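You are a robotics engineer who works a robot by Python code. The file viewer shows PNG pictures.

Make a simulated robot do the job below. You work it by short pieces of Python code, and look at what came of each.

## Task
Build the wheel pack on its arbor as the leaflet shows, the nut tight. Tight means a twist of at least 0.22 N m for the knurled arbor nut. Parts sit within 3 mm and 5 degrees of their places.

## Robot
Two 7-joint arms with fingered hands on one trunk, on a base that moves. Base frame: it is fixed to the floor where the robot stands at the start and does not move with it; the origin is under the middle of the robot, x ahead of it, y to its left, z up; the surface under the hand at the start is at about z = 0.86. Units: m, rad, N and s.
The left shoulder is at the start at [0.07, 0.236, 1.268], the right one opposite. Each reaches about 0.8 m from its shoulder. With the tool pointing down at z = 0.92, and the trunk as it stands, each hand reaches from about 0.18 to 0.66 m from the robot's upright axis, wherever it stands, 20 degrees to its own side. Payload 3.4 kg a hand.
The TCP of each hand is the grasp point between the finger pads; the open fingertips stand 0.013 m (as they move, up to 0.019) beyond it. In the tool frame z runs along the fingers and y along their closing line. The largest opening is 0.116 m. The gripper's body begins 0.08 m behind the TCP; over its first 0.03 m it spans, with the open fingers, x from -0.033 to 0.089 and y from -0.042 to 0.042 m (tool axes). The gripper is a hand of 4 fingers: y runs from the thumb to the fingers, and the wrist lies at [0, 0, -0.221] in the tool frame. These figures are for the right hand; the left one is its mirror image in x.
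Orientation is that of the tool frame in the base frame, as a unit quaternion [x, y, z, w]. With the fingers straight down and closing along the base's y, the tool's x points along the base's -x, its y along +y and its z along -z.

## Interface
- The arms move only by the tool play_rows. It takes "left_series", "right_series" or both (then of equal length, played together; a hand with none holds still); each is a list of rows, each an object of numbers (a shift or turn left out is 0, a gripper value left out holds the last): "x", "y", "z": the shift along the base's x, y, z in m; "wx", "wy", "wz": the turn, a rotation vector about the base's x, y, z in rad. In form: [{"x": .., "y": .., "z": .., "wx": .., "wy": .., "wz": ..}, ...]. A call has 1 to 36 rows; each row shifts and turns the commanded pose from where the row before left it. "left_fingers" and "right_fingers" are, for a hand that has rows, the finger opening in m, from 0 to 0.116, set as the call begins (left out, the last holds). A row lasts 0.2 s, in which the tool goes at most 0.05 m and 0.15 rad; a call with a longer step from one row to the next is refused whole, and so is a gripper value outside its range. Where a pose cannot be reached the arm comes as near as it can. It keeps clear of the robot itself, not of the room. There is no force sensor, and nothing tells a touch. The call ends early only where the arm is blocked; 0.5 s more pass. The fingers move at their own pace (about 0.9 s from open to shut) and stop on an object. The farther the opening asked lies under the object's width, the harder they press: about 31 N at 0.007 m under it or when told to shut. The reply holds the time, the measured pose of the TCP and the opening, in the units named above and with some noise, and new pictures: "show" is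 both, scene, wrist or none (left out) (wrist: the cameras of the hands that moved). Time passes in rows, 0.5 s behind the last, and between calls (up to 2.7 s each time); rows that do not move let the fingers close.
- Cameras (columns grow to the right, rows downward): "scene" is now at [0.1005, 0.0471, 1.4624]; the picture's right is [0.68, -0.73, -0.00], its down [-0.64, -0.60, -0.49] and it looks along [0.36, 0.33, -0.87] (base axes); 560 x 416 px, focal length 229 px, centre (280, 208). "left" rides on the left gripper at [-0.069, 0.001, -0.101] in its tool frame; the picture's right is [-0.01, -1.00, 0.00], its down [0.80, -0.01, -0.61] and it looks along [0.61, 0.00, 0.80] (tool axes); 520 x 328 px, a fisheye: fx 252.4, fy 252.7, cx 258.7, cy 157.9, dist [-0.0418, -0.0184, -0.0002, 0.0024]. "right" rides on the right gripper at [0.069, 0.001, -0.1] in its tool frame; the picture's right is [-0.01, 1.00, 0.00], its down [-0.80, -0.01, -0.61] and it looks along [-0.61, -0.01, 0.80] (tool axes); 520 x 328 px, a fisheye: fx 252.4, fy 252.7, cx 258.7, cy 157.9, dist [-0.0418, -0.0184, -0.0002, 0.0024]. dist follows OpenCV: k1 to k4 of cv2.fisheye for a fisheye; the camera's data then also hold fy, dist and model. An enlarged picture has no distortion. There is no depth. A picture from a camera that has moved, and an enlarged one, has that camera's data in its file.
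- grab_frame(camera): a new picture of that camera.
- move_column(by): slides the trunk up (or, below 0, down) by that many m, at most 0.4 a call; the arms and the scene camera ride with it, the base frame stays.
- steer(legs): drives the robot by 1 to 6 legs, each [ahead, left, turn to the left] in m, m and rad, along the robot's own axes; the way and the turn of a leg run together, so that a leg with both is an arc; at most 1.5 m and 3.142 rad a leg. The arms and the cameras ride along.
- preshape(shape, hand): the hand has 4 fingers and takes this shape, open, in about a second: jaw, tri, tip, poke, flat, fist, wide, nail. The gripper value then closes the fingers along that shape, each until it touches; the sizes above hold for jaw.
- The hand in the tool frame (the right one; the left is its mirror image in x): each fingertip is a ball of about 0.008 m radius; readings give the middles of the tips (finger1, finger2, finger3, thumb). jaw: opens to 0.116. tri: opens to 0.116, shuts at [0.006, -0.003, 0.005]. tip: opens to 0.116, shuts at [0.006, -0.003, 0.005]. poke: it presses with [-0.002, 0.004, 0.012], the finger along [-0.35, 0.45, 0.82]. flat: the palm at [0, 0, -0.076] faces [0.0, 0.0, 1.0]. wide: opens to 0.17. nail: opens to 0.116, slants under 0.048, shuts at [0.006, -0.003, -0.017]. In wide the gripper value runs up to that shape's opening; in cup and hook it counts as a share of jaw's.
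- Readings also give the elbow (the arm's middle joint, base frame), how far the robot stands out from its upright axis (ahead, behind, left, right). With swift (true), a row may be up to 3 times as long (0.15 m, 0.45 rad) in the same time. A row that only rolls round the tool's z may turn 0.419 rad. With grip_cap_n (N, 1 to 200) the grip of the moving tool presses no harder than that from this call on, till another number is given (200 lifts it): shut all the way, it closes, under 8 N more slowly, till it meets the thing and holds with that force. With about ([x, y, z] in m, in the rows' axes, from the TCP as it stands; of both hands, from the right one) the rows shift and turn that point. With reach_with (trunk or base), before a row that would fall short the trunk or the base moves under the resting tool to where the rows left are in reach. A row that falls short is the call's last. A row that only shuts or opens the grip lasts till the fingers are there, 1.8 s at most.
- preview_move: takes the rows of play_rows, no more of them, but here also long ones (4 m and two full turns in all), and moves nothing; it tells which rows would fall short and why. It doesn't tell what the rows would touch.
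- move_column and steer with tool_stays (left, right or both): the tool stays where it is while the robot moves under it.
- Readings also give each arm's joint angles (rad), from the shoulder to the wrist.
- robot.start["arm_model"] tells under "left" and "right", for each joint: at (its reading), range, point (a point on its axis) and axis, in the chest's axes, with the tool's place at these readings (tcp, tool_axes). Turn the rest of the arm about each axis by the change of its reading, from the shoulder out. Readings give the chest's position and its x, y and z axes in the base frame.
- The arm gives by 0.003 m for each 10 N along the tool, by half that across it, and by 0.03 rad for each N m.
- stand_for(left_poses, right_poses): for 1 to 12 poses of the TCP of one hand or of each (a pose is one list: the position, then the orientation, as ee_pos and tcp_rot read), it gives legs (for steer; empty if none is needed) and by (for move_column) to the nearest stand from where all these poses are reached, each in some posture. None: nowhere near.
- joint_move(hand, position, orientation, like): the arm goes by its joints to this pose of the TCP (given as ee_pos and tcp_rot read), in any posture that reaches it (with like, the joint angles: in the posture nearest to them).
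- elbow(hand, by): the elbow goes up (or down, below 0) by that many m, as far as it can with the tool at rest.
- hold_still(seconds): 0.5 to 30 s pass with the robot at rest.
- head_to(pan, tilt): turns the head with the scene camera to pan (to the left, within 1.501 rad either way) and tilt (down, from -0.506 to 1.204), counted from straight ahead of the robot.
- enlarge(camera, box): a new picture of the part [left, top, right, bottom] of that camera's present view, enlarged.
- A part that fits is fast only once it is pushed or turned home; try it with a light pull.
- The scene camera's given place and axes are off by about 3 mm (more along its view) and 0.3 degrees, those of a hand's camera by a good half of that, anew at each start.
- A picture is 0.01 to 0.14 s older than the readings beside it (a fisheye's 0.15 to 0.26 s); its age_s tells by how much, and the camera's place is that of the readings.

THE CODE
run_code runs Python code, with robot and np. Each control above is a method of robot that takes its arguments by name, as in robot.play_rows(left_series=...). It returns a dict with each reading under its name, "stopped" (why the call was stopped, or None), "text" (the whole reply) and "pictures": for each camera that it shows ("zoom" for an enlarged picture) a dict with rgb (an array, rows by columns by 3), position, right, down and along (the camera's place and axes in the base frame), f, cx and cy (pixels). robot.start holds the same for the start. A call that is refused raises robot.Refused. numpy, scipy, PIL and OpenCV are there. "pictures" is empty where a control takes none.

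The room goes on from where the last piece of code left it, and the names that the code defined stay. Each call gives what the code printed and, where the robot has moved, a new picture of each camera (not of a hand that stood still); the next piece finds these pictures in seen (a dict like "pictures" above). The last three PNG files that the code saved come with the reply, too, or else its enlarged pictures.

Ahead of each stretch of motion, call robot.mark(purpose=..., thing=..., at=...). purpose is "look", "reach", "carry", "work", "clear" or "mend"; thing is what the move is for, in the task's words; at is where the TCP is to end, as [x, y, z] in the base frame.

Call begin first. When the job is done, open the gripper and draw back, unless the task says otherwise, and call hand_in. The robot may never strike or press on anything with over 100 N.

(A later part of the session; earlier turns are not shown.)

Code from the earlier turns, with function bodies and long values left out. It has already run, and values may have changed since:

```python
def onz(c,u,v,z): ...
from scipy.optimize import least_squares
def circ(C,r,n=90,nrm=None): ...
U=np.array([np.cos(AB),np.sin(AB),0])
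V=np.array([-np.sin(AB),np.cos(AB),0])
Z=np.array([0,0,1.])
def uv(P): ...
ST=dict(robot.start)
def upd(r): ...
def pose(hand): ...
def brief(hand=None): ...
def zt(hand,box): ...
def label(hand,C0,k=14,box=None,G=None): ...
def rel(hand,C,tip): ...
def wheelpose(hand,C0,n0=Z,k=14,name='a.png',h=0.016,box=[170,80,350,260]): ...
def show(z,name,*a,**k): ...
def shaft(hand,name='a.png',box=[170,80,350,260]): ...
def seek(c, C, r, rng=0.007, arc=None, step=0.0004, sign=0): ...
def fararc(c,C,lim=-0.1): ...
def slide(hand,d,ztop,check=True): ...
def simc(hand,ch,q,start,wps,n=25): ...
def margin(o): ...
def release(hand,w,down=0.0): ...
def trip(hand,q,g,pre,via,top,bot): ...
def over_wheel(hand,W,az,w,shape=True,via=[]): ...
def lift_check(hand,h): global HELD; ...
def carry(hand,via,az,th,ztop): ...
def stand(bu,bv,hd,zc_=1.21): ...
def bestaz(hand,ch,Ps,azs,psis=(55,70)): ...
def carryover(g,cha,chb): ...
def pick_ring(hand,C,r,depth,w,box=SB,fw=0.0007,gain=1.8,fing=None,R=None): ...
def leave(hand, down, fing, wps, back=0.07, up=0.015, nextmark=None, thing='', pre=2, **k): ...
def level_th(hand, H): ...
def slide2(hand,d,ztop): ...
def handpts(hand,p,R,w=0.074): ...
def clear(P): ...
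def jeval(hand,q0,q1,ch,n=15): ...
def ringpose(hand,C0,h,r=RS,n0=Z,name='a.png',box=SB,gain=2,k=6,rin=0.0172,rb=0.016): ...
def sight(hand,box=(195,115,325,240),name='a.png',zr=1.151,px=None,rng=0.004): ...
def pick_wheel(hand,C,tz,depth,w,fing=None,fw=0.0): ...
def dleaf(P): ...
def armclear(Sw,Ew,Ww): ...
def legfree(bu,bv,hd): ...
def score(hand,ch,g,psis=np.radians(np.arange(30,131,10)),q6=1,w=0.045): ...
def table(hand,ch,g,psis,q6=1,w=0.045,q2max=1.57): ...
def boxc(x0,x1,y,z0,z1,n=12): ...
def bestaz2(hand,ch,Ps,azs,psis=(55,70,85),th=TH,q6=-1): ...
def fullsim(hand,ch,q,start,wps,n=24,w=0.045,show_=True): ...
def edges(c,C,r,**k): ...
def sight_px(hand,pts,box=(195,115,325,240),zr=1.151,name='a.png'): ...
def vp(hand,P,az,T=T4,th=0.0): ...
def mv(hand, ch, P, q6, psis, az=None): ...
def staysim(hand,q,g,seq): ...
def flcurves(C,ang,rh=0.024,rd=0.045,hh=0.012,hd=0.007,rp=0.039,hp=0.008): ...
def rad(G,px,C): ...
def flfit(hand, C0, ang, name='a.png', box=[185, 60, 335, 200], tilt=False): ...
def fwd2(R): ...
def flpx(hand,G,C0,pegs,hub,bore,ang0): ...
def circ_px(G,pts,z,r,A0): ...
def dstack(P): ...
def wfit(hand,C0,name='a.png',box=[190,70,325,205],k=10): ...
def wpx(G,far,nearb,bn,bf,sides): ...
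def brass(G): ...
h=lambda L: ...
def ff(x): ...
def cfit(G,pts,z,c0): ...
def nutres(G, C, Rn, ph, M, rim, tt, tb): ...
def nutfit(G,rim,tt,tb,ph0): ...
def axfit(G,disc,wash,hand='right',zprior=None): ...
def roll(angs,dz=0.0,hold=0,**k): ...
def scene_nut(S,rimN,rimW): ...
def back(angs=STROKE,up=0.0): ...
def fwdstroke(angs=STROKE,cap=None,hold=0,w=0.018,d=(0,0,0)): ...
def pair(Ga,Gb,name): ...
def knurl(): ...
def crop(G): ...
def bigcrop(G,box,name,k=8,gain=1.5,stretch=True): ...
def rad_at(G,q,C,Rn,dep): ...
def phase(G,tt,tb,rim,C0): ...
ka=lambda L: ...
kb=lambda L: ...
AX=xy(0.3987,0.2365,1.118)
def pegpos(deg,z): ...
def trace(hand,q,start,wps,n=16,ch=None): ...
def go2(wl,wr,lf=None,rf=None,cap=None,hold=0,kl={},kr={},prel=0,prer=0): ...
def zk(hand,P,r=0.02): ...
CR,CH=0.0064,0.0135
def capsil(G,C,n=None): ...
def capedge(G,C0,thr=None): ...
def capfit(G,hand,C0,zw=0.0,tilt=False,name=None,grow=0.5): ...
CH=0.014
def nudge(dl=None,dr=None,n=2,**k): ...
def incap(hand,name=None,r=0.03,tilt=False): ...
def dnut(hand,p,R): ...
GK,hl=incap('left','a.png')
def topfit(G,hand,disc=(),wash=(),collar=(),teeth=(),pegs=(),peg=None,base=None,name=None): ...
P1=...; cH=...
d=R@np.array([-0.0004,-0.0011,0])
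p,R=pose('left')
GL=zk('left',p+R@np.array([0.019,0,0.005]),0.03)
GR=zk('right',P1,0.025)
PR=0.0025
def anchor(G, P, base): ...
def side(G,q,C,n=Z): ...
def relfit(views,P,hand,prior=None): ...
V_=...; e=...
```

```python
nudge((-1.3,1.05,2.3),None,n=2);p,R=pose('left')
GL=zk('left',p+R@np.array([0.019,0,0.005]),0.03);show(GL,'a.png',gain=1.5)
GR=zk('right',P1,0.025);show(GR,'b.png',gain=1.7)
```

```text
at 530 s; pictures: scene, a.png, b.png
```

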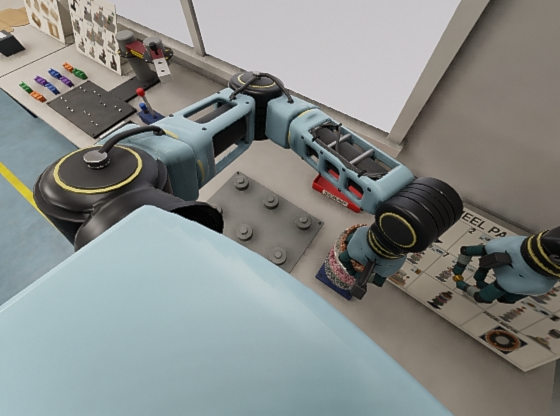

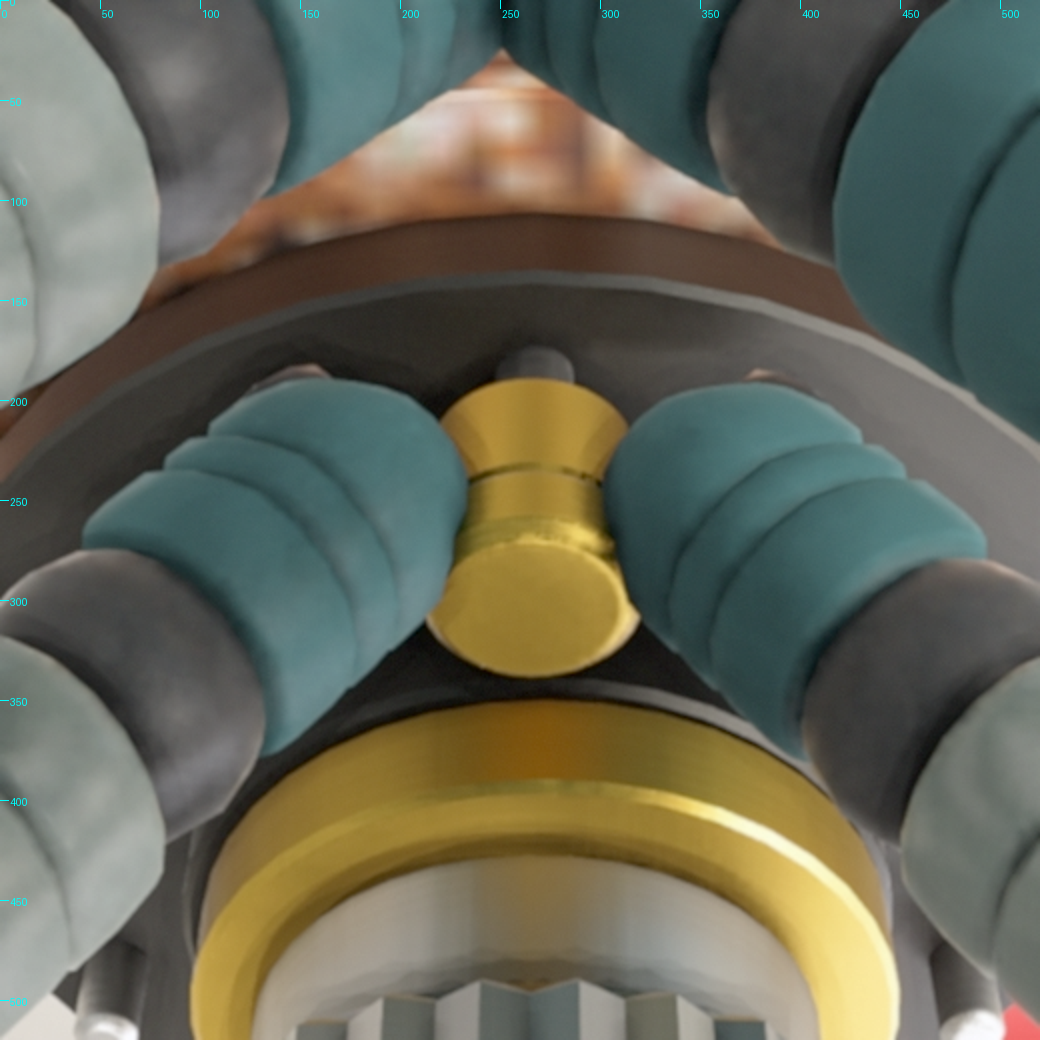

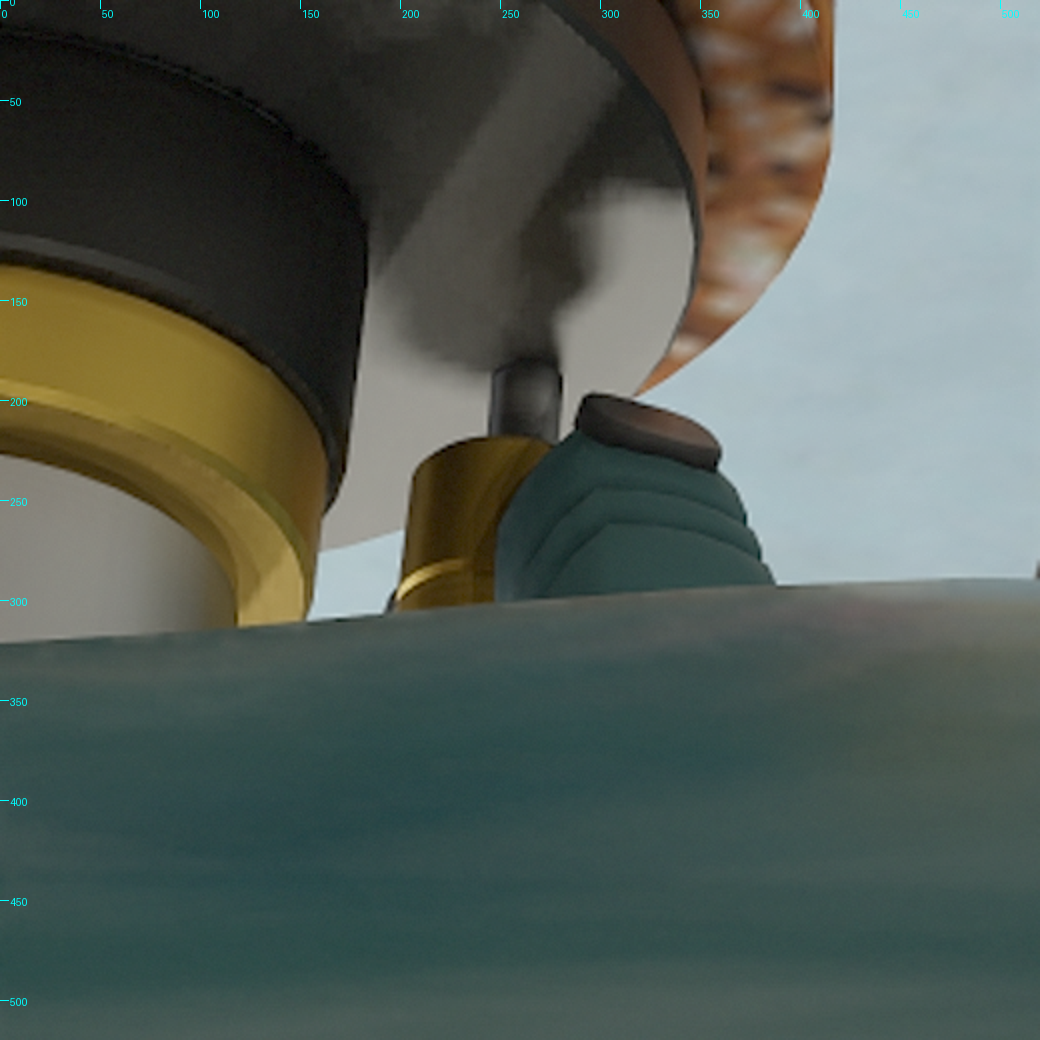

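```python
robot.mark(purpose='work',thing='brass cap',at=(p-0.008*Z).tolist())
d=R@np.array([-0.0007,0,0])
upd(robot.play_rows(left_series=[dict(x=d[0],y=d[1],z=-0.0007),dict(z=-0.0015),dict(z=-0.0015),dict(x=0.),dict(x=0.)]));brief('left');p,R=pose('left');print(ST['left_fingertips'])
GL=zk('left',p+R@np.array([0.019,0,0.005]),0.03);show(GL,'a.png',gain=1.5)
GR=zk('right',P1,0.025);show(GR,'b.png',gain=1.7)
```

```text
left tcp [0.2466 0.3294 1.1377] pinch uv [0.3569 0.2349 1.1328] tilt 0.2 w 0.0 q [1.288, 0.401, -1.496, 2.201, 1.332, -1.693, 0.335] elb [0.41 0.53 1.33]
t 531.1 base [-0.0443, 0.2612, 0.191] chest [-0.0368, 0.2599, 1.3999] stopped None
[[-0.0186, 0.0083, 0.0038], [0.0186, 0.0106, 0.0045], [0.0188, -0.0123, 0.0039], [-0.0183, -0.0041, 0.0044]]
at 531 s; pictures: scene, a.png, b.png
```

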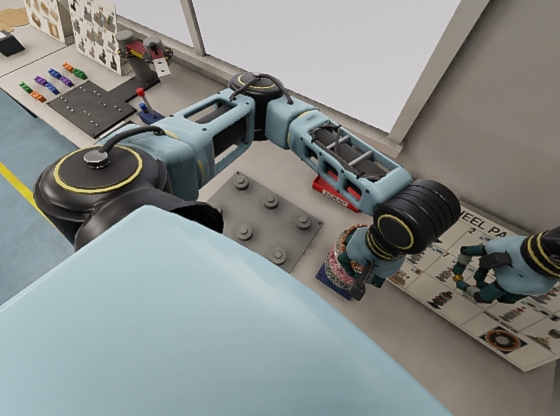

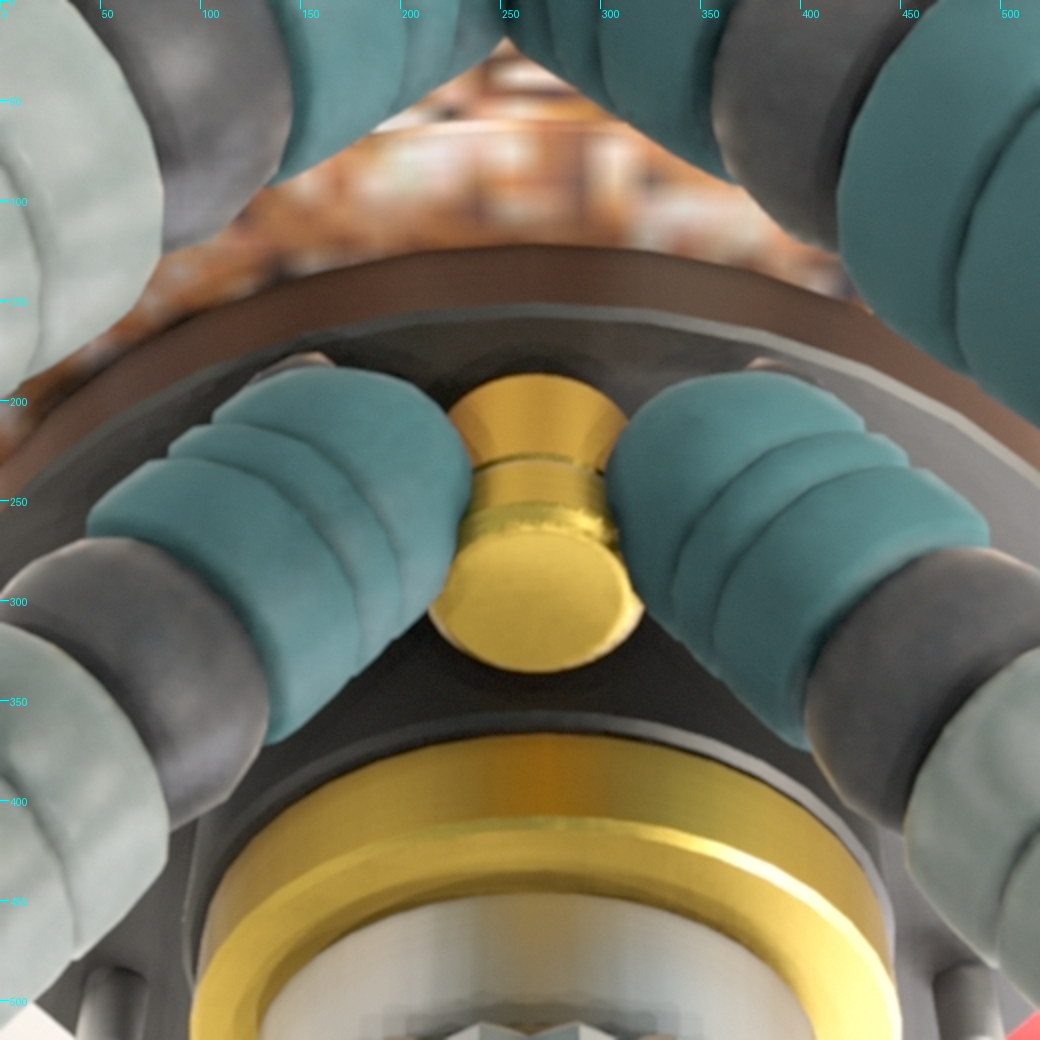

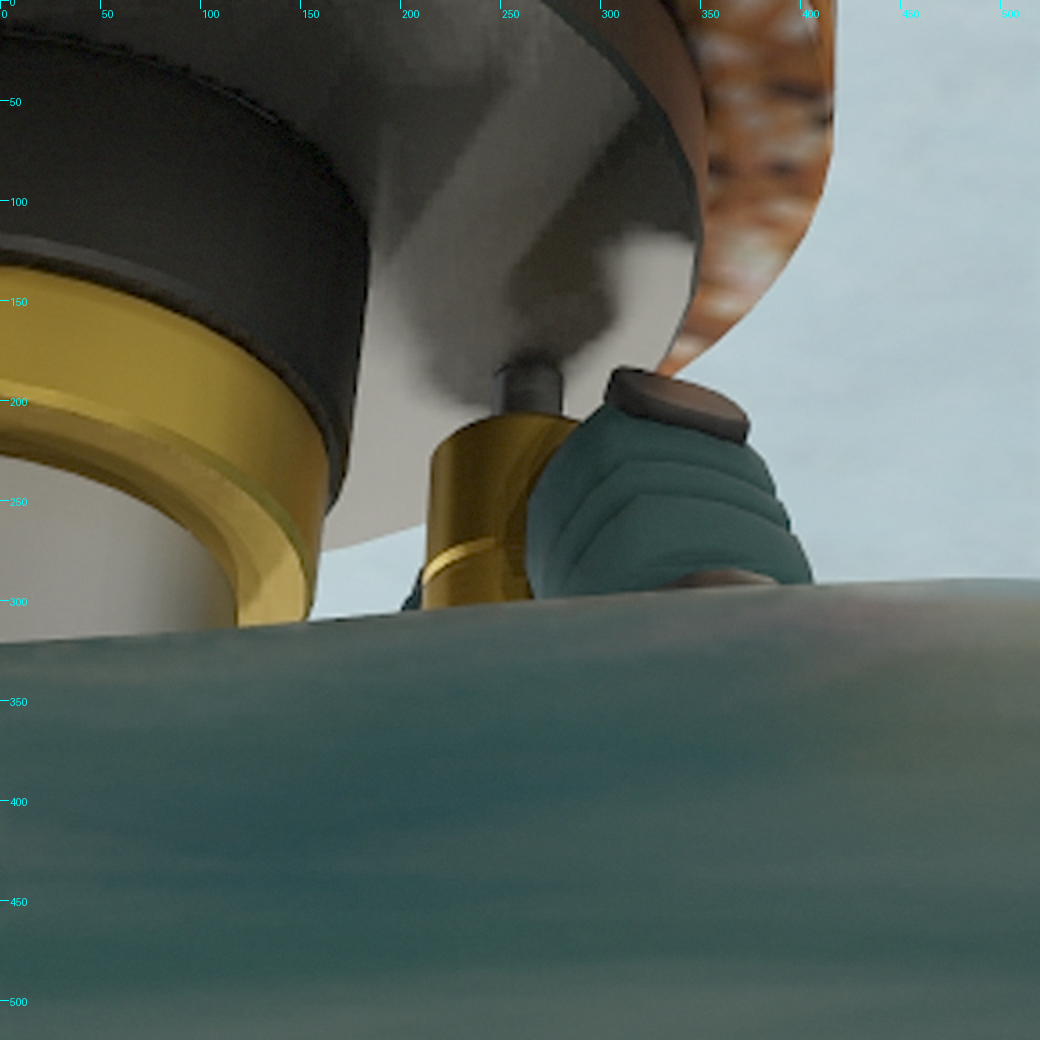

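```python
upd(robot.play_rows(left_series=[dict(z=-0.001),dict(z=-0.0015),dict(z=-0.0015),dict(x=0.),dict(x=0.)],grip_cap_n=15));brief('left');p,R=pose('left');print(ST['left_fingertips'])
GL=zt('left',(200,105,320,225));show(GL,'a.png',gain=1.5)
GR=zk('right',P1,0.025);show(GR,'b.png',gain=1.7)
```

```text
left tcp [0.2408 0.3274 1.1351] pinch uv [0.3508 0.2348 1.1302] tilt 0.4 w 0.0 q [1.283, 0.4, -1.503, 2.201, 1.325, -1.688, 0.335] elb [0.41 0.53 1.33]
t 532.2 base [-0.0445, 0.2611, 0.191] chest [-0.0414, 0.258, 1.4006] stopped None
[[-0.0188, 0.007, 0.004], [0.0193, 0.004, 0.0024], [0.0187, -0.0044, 0.0017], [-0.0192, -0.0022, 0.0046]]
at 532 s; pictures: scene, left, a.png, b.png
```

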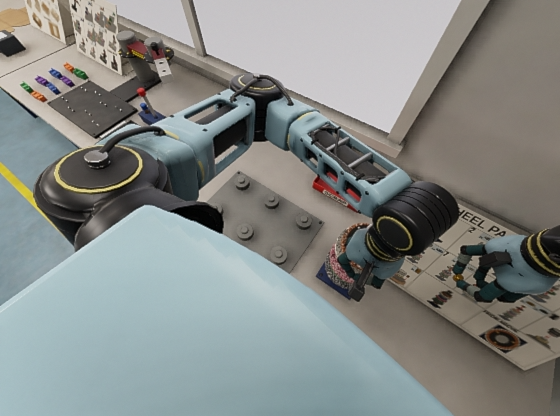

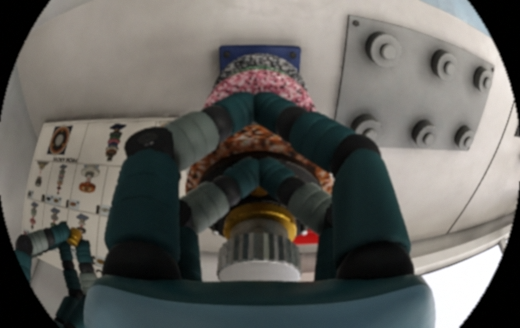

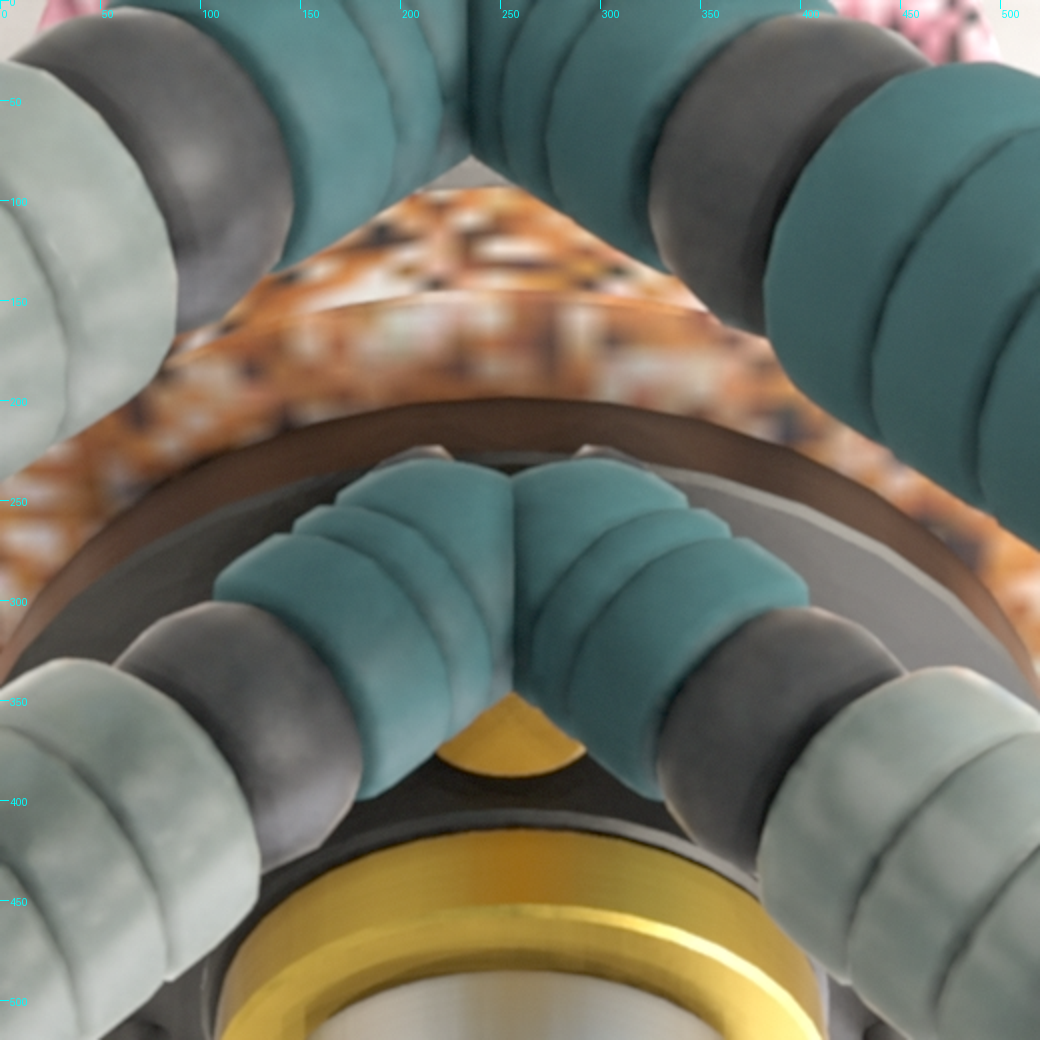

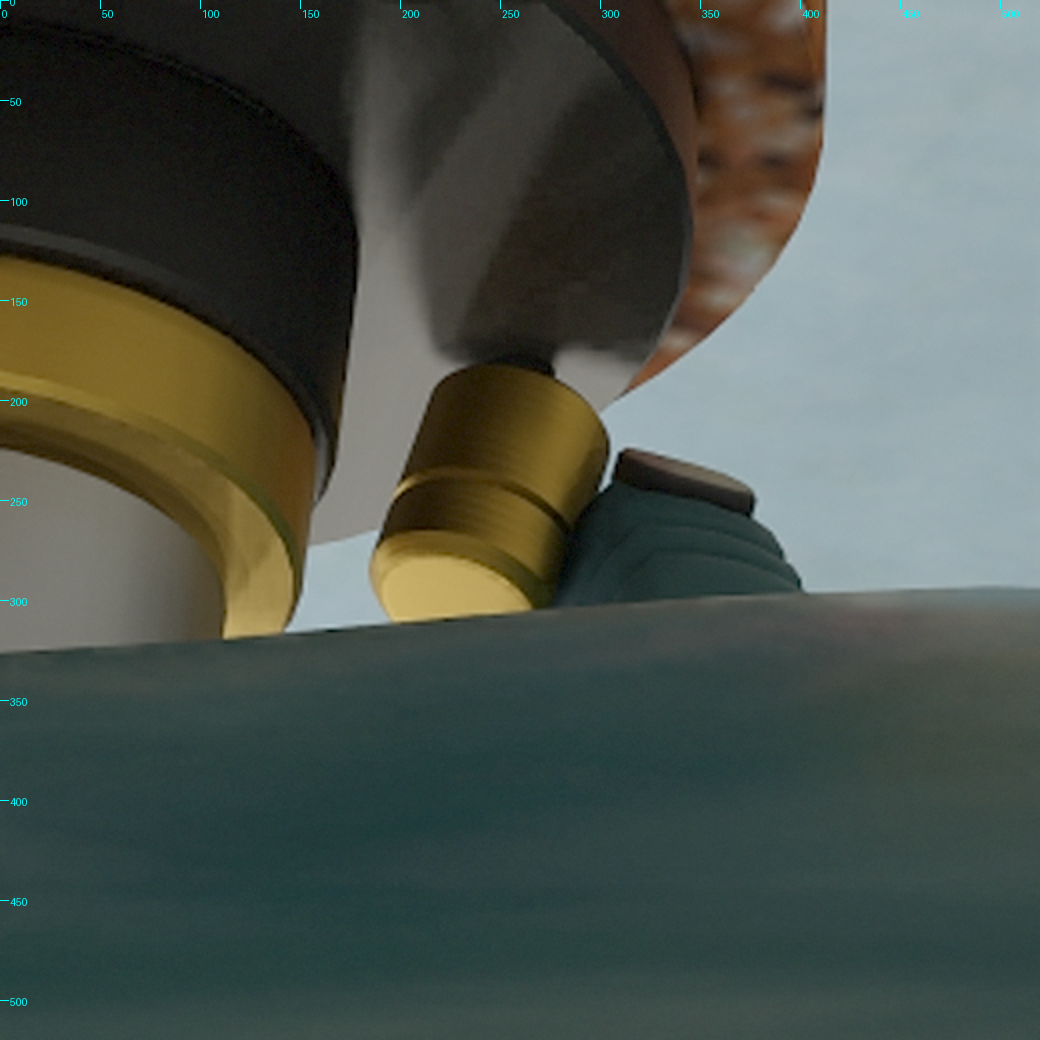

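```python
robot.mark(purpose='mend',thing='brass cap',at=p.tolist())
d=R@np.array([-0.002,0,0])
upd(robot.play_rows(left_series=[dict(x=d[0],y=d[1]),dict(x=0.),dict(x=0.)],left_fingers=0.022,grip_cap_n=7));brief('left');p,R=pose('left');print(ST['left_fingertips'])
GL=zt('left',(200,105,320,225));show(GL,'a.png',gain=1.5)
GR=zk('right',P1,0.025);show(GR,'b.png',gain=1.7)
```

```text
left tcp [0.2431 0.3281 1.1318] pinch uv [0.3532 0.2347 1.1269] tilt 0.2 w 0.0226 q [1.281, 0.398, -1.506, 2.201, 1.318, -1.688, 0.339] elb [0.41 0.53 1.32]
t 533.5 base [-0.0443, 0.2612, 0.191] chest [-0.0372, 0.2591, 1.3993] stopped None
[[-0.0191, 0.018, 0.0049], [0.0195, 0.019, 0.0053], [0.0191, -0.0199, 0.0054], [-0.0199, -0.0189, 0.004]]
at 534 s; pictures: scene, left, a.png, b.png
```

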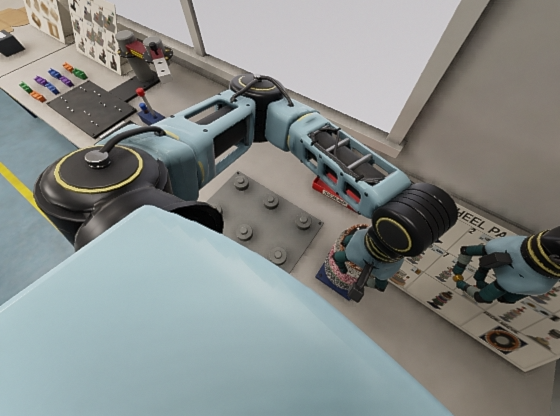

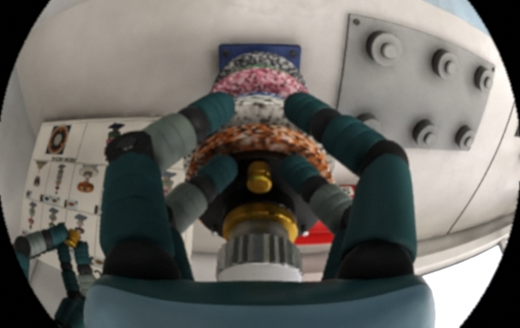

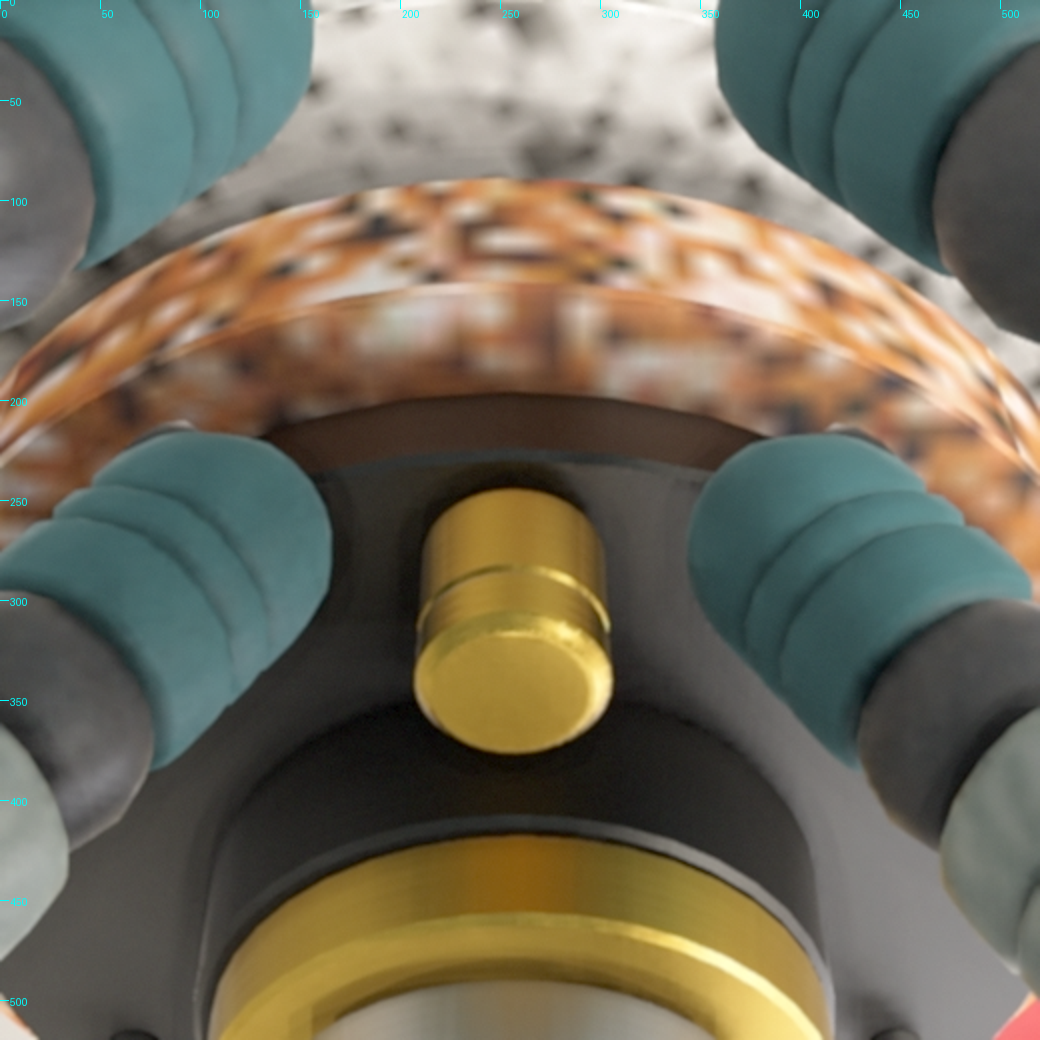

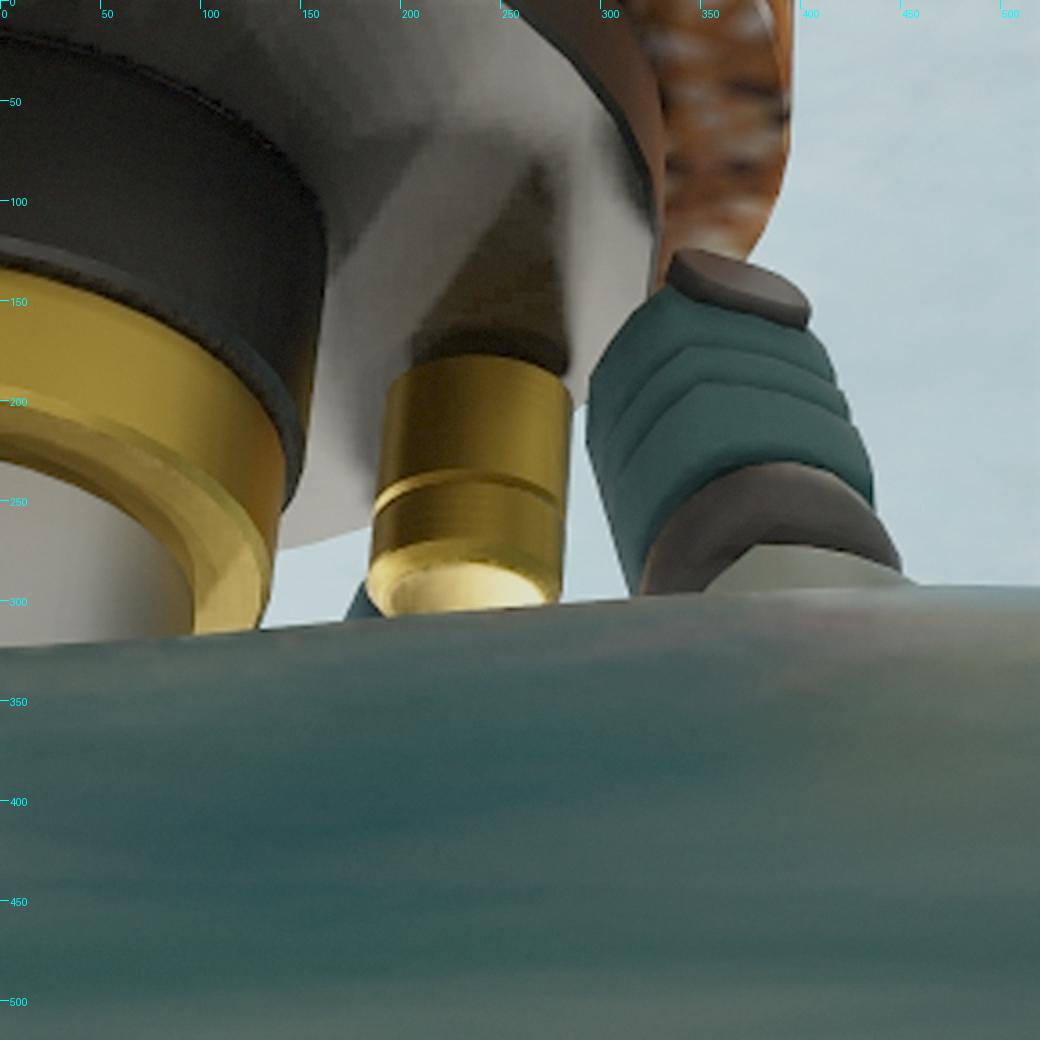

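```python
cH,P1=topfit(GL,'left',disc=h([(510,463),(400,472),(620,470),(700,486)]),wash=h([(520,915),(420,930),(330,985),(620,930),(710,985)]),collar=h([(520,981),(420,997),(350,1030),(620,997),(690,1030)]),peg=(512/2,600/2)) if False else (cH,P1)
C0=p+R@np.array([0.023,0,-0.004]);c=capfit(GL,'left',C0,name='a.png')
print('top flat',[ (R.T@(onz(GL,513/2,692/2,z)-p)*1e3).round(1) for z in (c[2]-0.001,c[2],c[2]+0.001)])
def ff(c_): return np.array([rad(GL,q,c_-0.0136*Z)-0.0467 for q in h([(510,463),(400,472),(620,470),(700,486)])]+[rad(GL,q,c_+0.0058*Z)-0.024 for q in h([(520,912),(420,926),(330,975),(620,926),(710,975)])]+[rad(GL,q,c_+0.0078*Z)-0.01885 for q in h([(520,981),(420,997),(350,1030),(620,997),(690,1030)])]+[rad(GL,q,c_)-0.025 for q in h([(520,815),(400,835),(640,835),(205,980),(830,980)])])
s=least_squares(ff,cH,x_scale=0.001);print(uv(s.x),(s.fun*1e3).round(1),'hub top tool',(R.T@(s.x-p)*1e3).round(1),'cap R',np.linalg.norm((c-s.x)[:2]),'cap top over disc',c[2]-s.x[2]+0.0136)
```

```text
left cap top [0.3536 0.2354 1.1397] tool [19.5 -0.6 -7.9] axis [ 0.004  0.001 -1.   ] rms 3.44 402
top flat [array([20. , -0.7, -6.9]), array([19.1, -0.7, -7.9]), array([18.1, -0.7, -8.9])]
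[0.3955 0.2364 1.1359] [-0.  -0.1 -0.1 -0.3  0.1 -0.4 -2.2 -0.3 -2.1  0.6  0.1 -0.6  0.2 -0.4  2.1  1.4  1.5 -0.2 -0.4] hub top tool [61.3 -1.6 -3.9] cap R 0.04185639549136031 cap top over disc 0.017429206124162933
at 534 s; pictures: a.png
```

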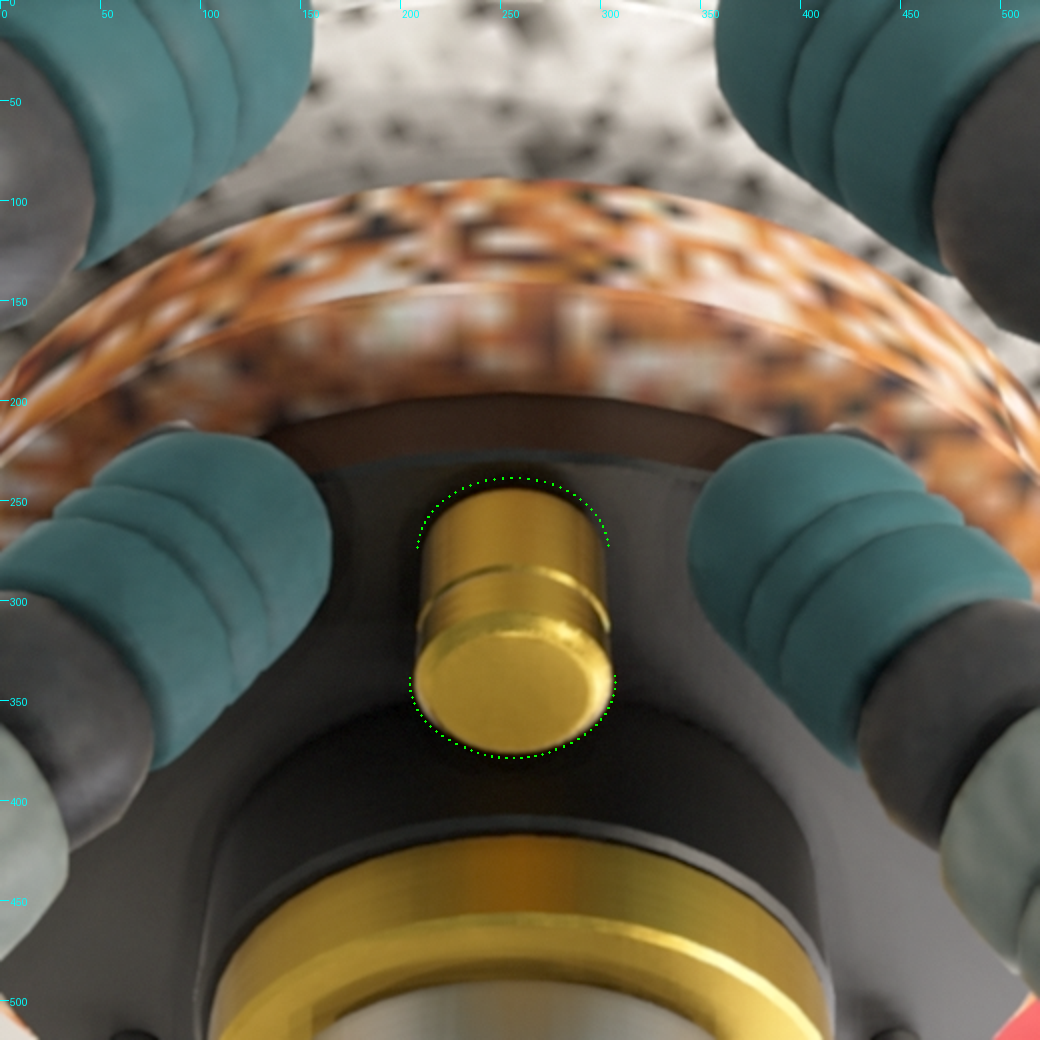

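```python
def capman(G,hand,pts,C0,name=None):
    cs=np.array(pts)
    def ff(x): E=capsil(G,x)[1].equations;return (cs@E[:,:2].T+E[:,2]).max(1)
    s=least_squares(ff,C0,x_scale=1e-3,diff_step=1e-5);p,R=pose(hand);print('cap top',uv(s.x),'tool',(R.T@(s.x-p)*1e3).round(1),s.fun.round(1))
    if name: P,Hh=capsil(G,s.x);show(G,name,gain=1.4,curves=[P[Hh.vertices]])
    return s.x
GL=zk('left',p+R@np.array([0.024,0,0.004]),0.014);show(GL,'a.png',gain=1.5)
GLw=zt('left',(195,150,325,285));show(GLw,'b.png',gain=1.8)
```

```text
at 534 s; pictures: a.png, b.png
```

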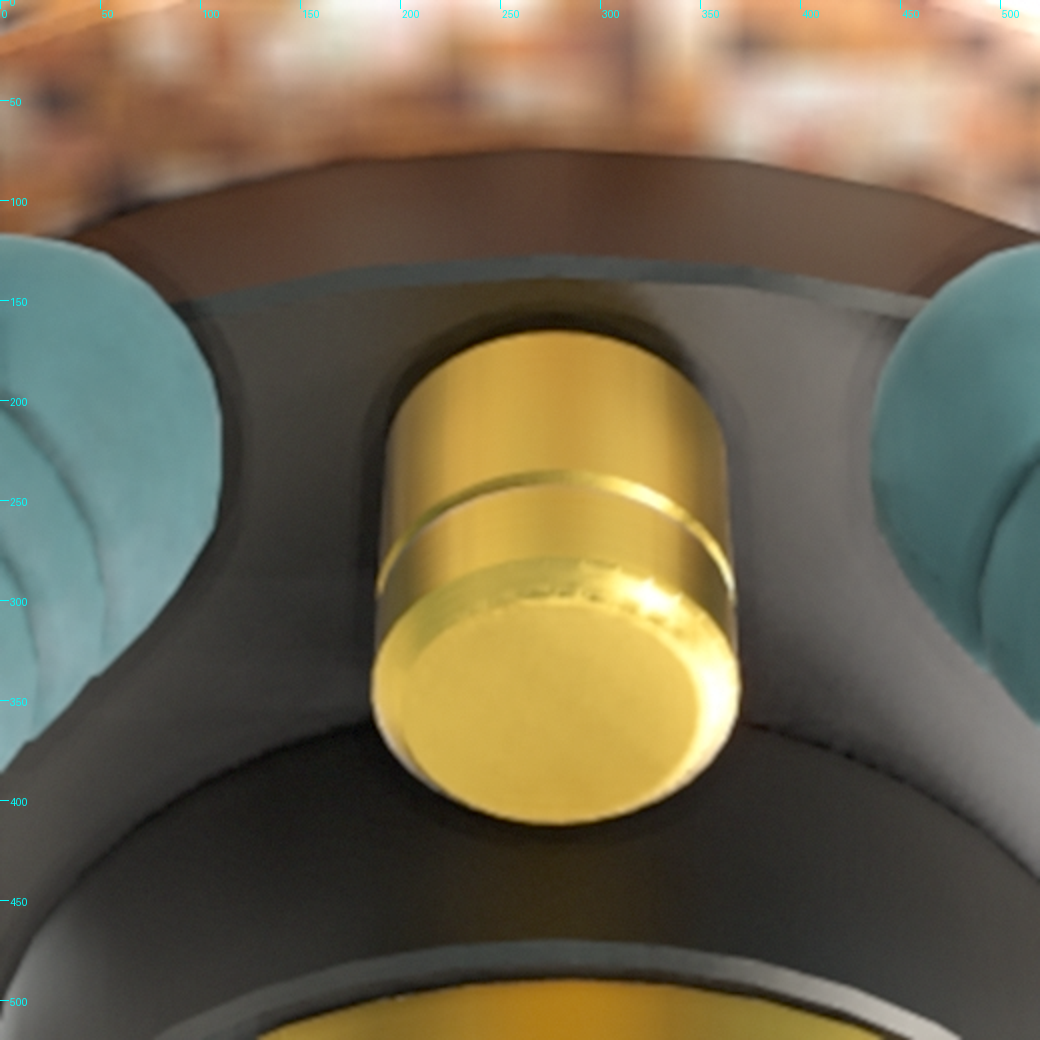

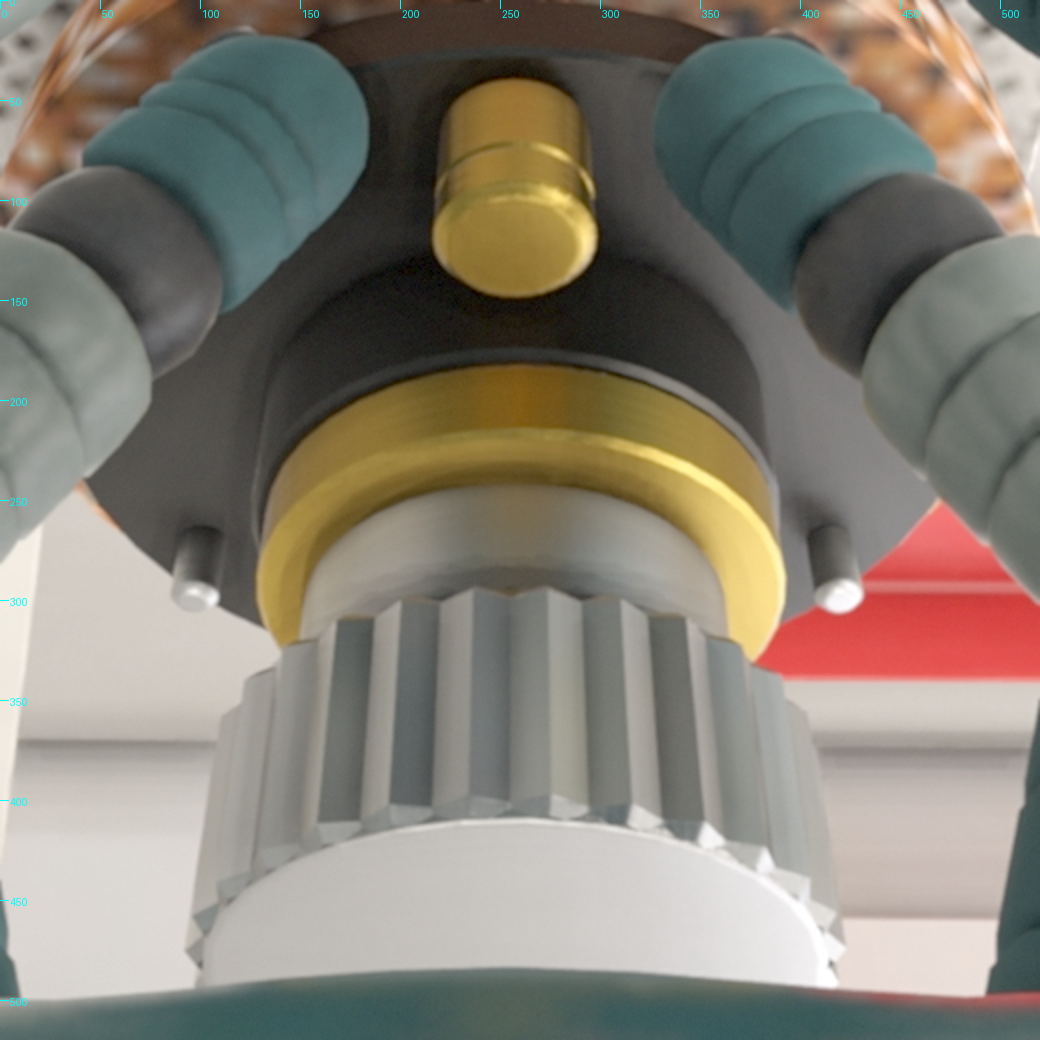

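```python
c=capman(GL,'left',h([(556,330),(470,350),(640,349),(405,400),(705,400),(385,480),(728,480),(371,690),(741,690),(400,762),(712,762),(470,810),(640,810),(556,826)]),p+R@np.array([0.024,0,-0.002]))
def ff(x):
    c_=x[:3];Gw=GLw
    return np.array([rad(Gw,q,c_-0.0136*Z)-0.0467 for q in h([(515,58),(400,67),(640,68),(110,520),(170,572),(870,580),(920,530)])]+[rad(Gw,q,c_+0.0058*Z)-0.024 for q in h([(520,428),(400,447),(640,447),(290,510),(750,505),(257,585),(786,585)])]+[rad(Gw,q,c_+0.0398*Z)-0.0234 for q in h([(515,818),(400,829),(630,829),(270,880),(760,878),(203,965),(829,962)])]+[rad(Gw,q,c_-0.0064*Z)-x[3] for q in h([(195,599),(839,598)])])
s=least_squares(ff,np.r_[cH,0.039],x_scale=0.001);print(uv(s.x[:3]),s.x[3],(s.fun*1e3).round(1),'hub top tool',(R.T@(s.x[:3]-p)*1e3).round(1));cH=s.x[:3]
for q in h([(195,599),(839,598)]): d=onz(GLw,*q,cH[2]-0.0064)-cH;print('peg angle',np.degrees(np.arctan2(d@V,d@U)))
print('cap R',np.linalg.norm((c-cH)[:2]),'top over disc',c[2]-cH[2]+0.0136)
```

```text
cap top [0.3582 0.2357 1.135 ] tool [24.1 -0.9 -3.1] [ 0.3 -0.7 -0.7  0.2 -0.5 -0.1  0.5  1.3  1.4  0.3  0.3  0.1 -0.3 -1.3]
[0.3986 0.2366 1.1325] 0.03821766442028988 [ 0.6  0.7  0.6 -0.8 -1.7 -0.6 -0.8 -0.9 -1.  -0.9 -0.5 -0.1  0.1  0.4 -0.1 -0.  -0.3 -0.2 -0.6  0.7 -0.   0.3 -0.3] hub top tool [64.5 -1.8 -0.5]
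peg angle -60.6971721975083
peg angle 62.09657273941715
cap R 0.040425148601837636 top over disc 0.016036357230880982
at 534 s; pictures: none, as the robot has not moved
```

```python
d=R@np.array([0.0058,-0.0009,-0.0028])
upd(robot.play_rows(left_series=[dict(x=d[0]*.4,y=d[1]*.4,z=d[2]*.7),dict(x=d[0]*.6,y=d[1]*.6,z=d[2]*.3),dict(x=0.),dict(x=0.)]));p,R=pose('left')
GL=zk('left',p+R@np.array([0.019,0,0.006]),0.016);show(GL,'a.png',gain=1.5,curves=[circ(p+R@np.array([0.019,0,0.0007]),0.0052),circ(p+R@np.array([0.019,0,0.0145]),0.0064)])
GR=zk('right',P1,0.025);show(GR,'b.png',gain=1.7)
```

```text
at 535 s; pictures: scene, left, a.png, b.png
```

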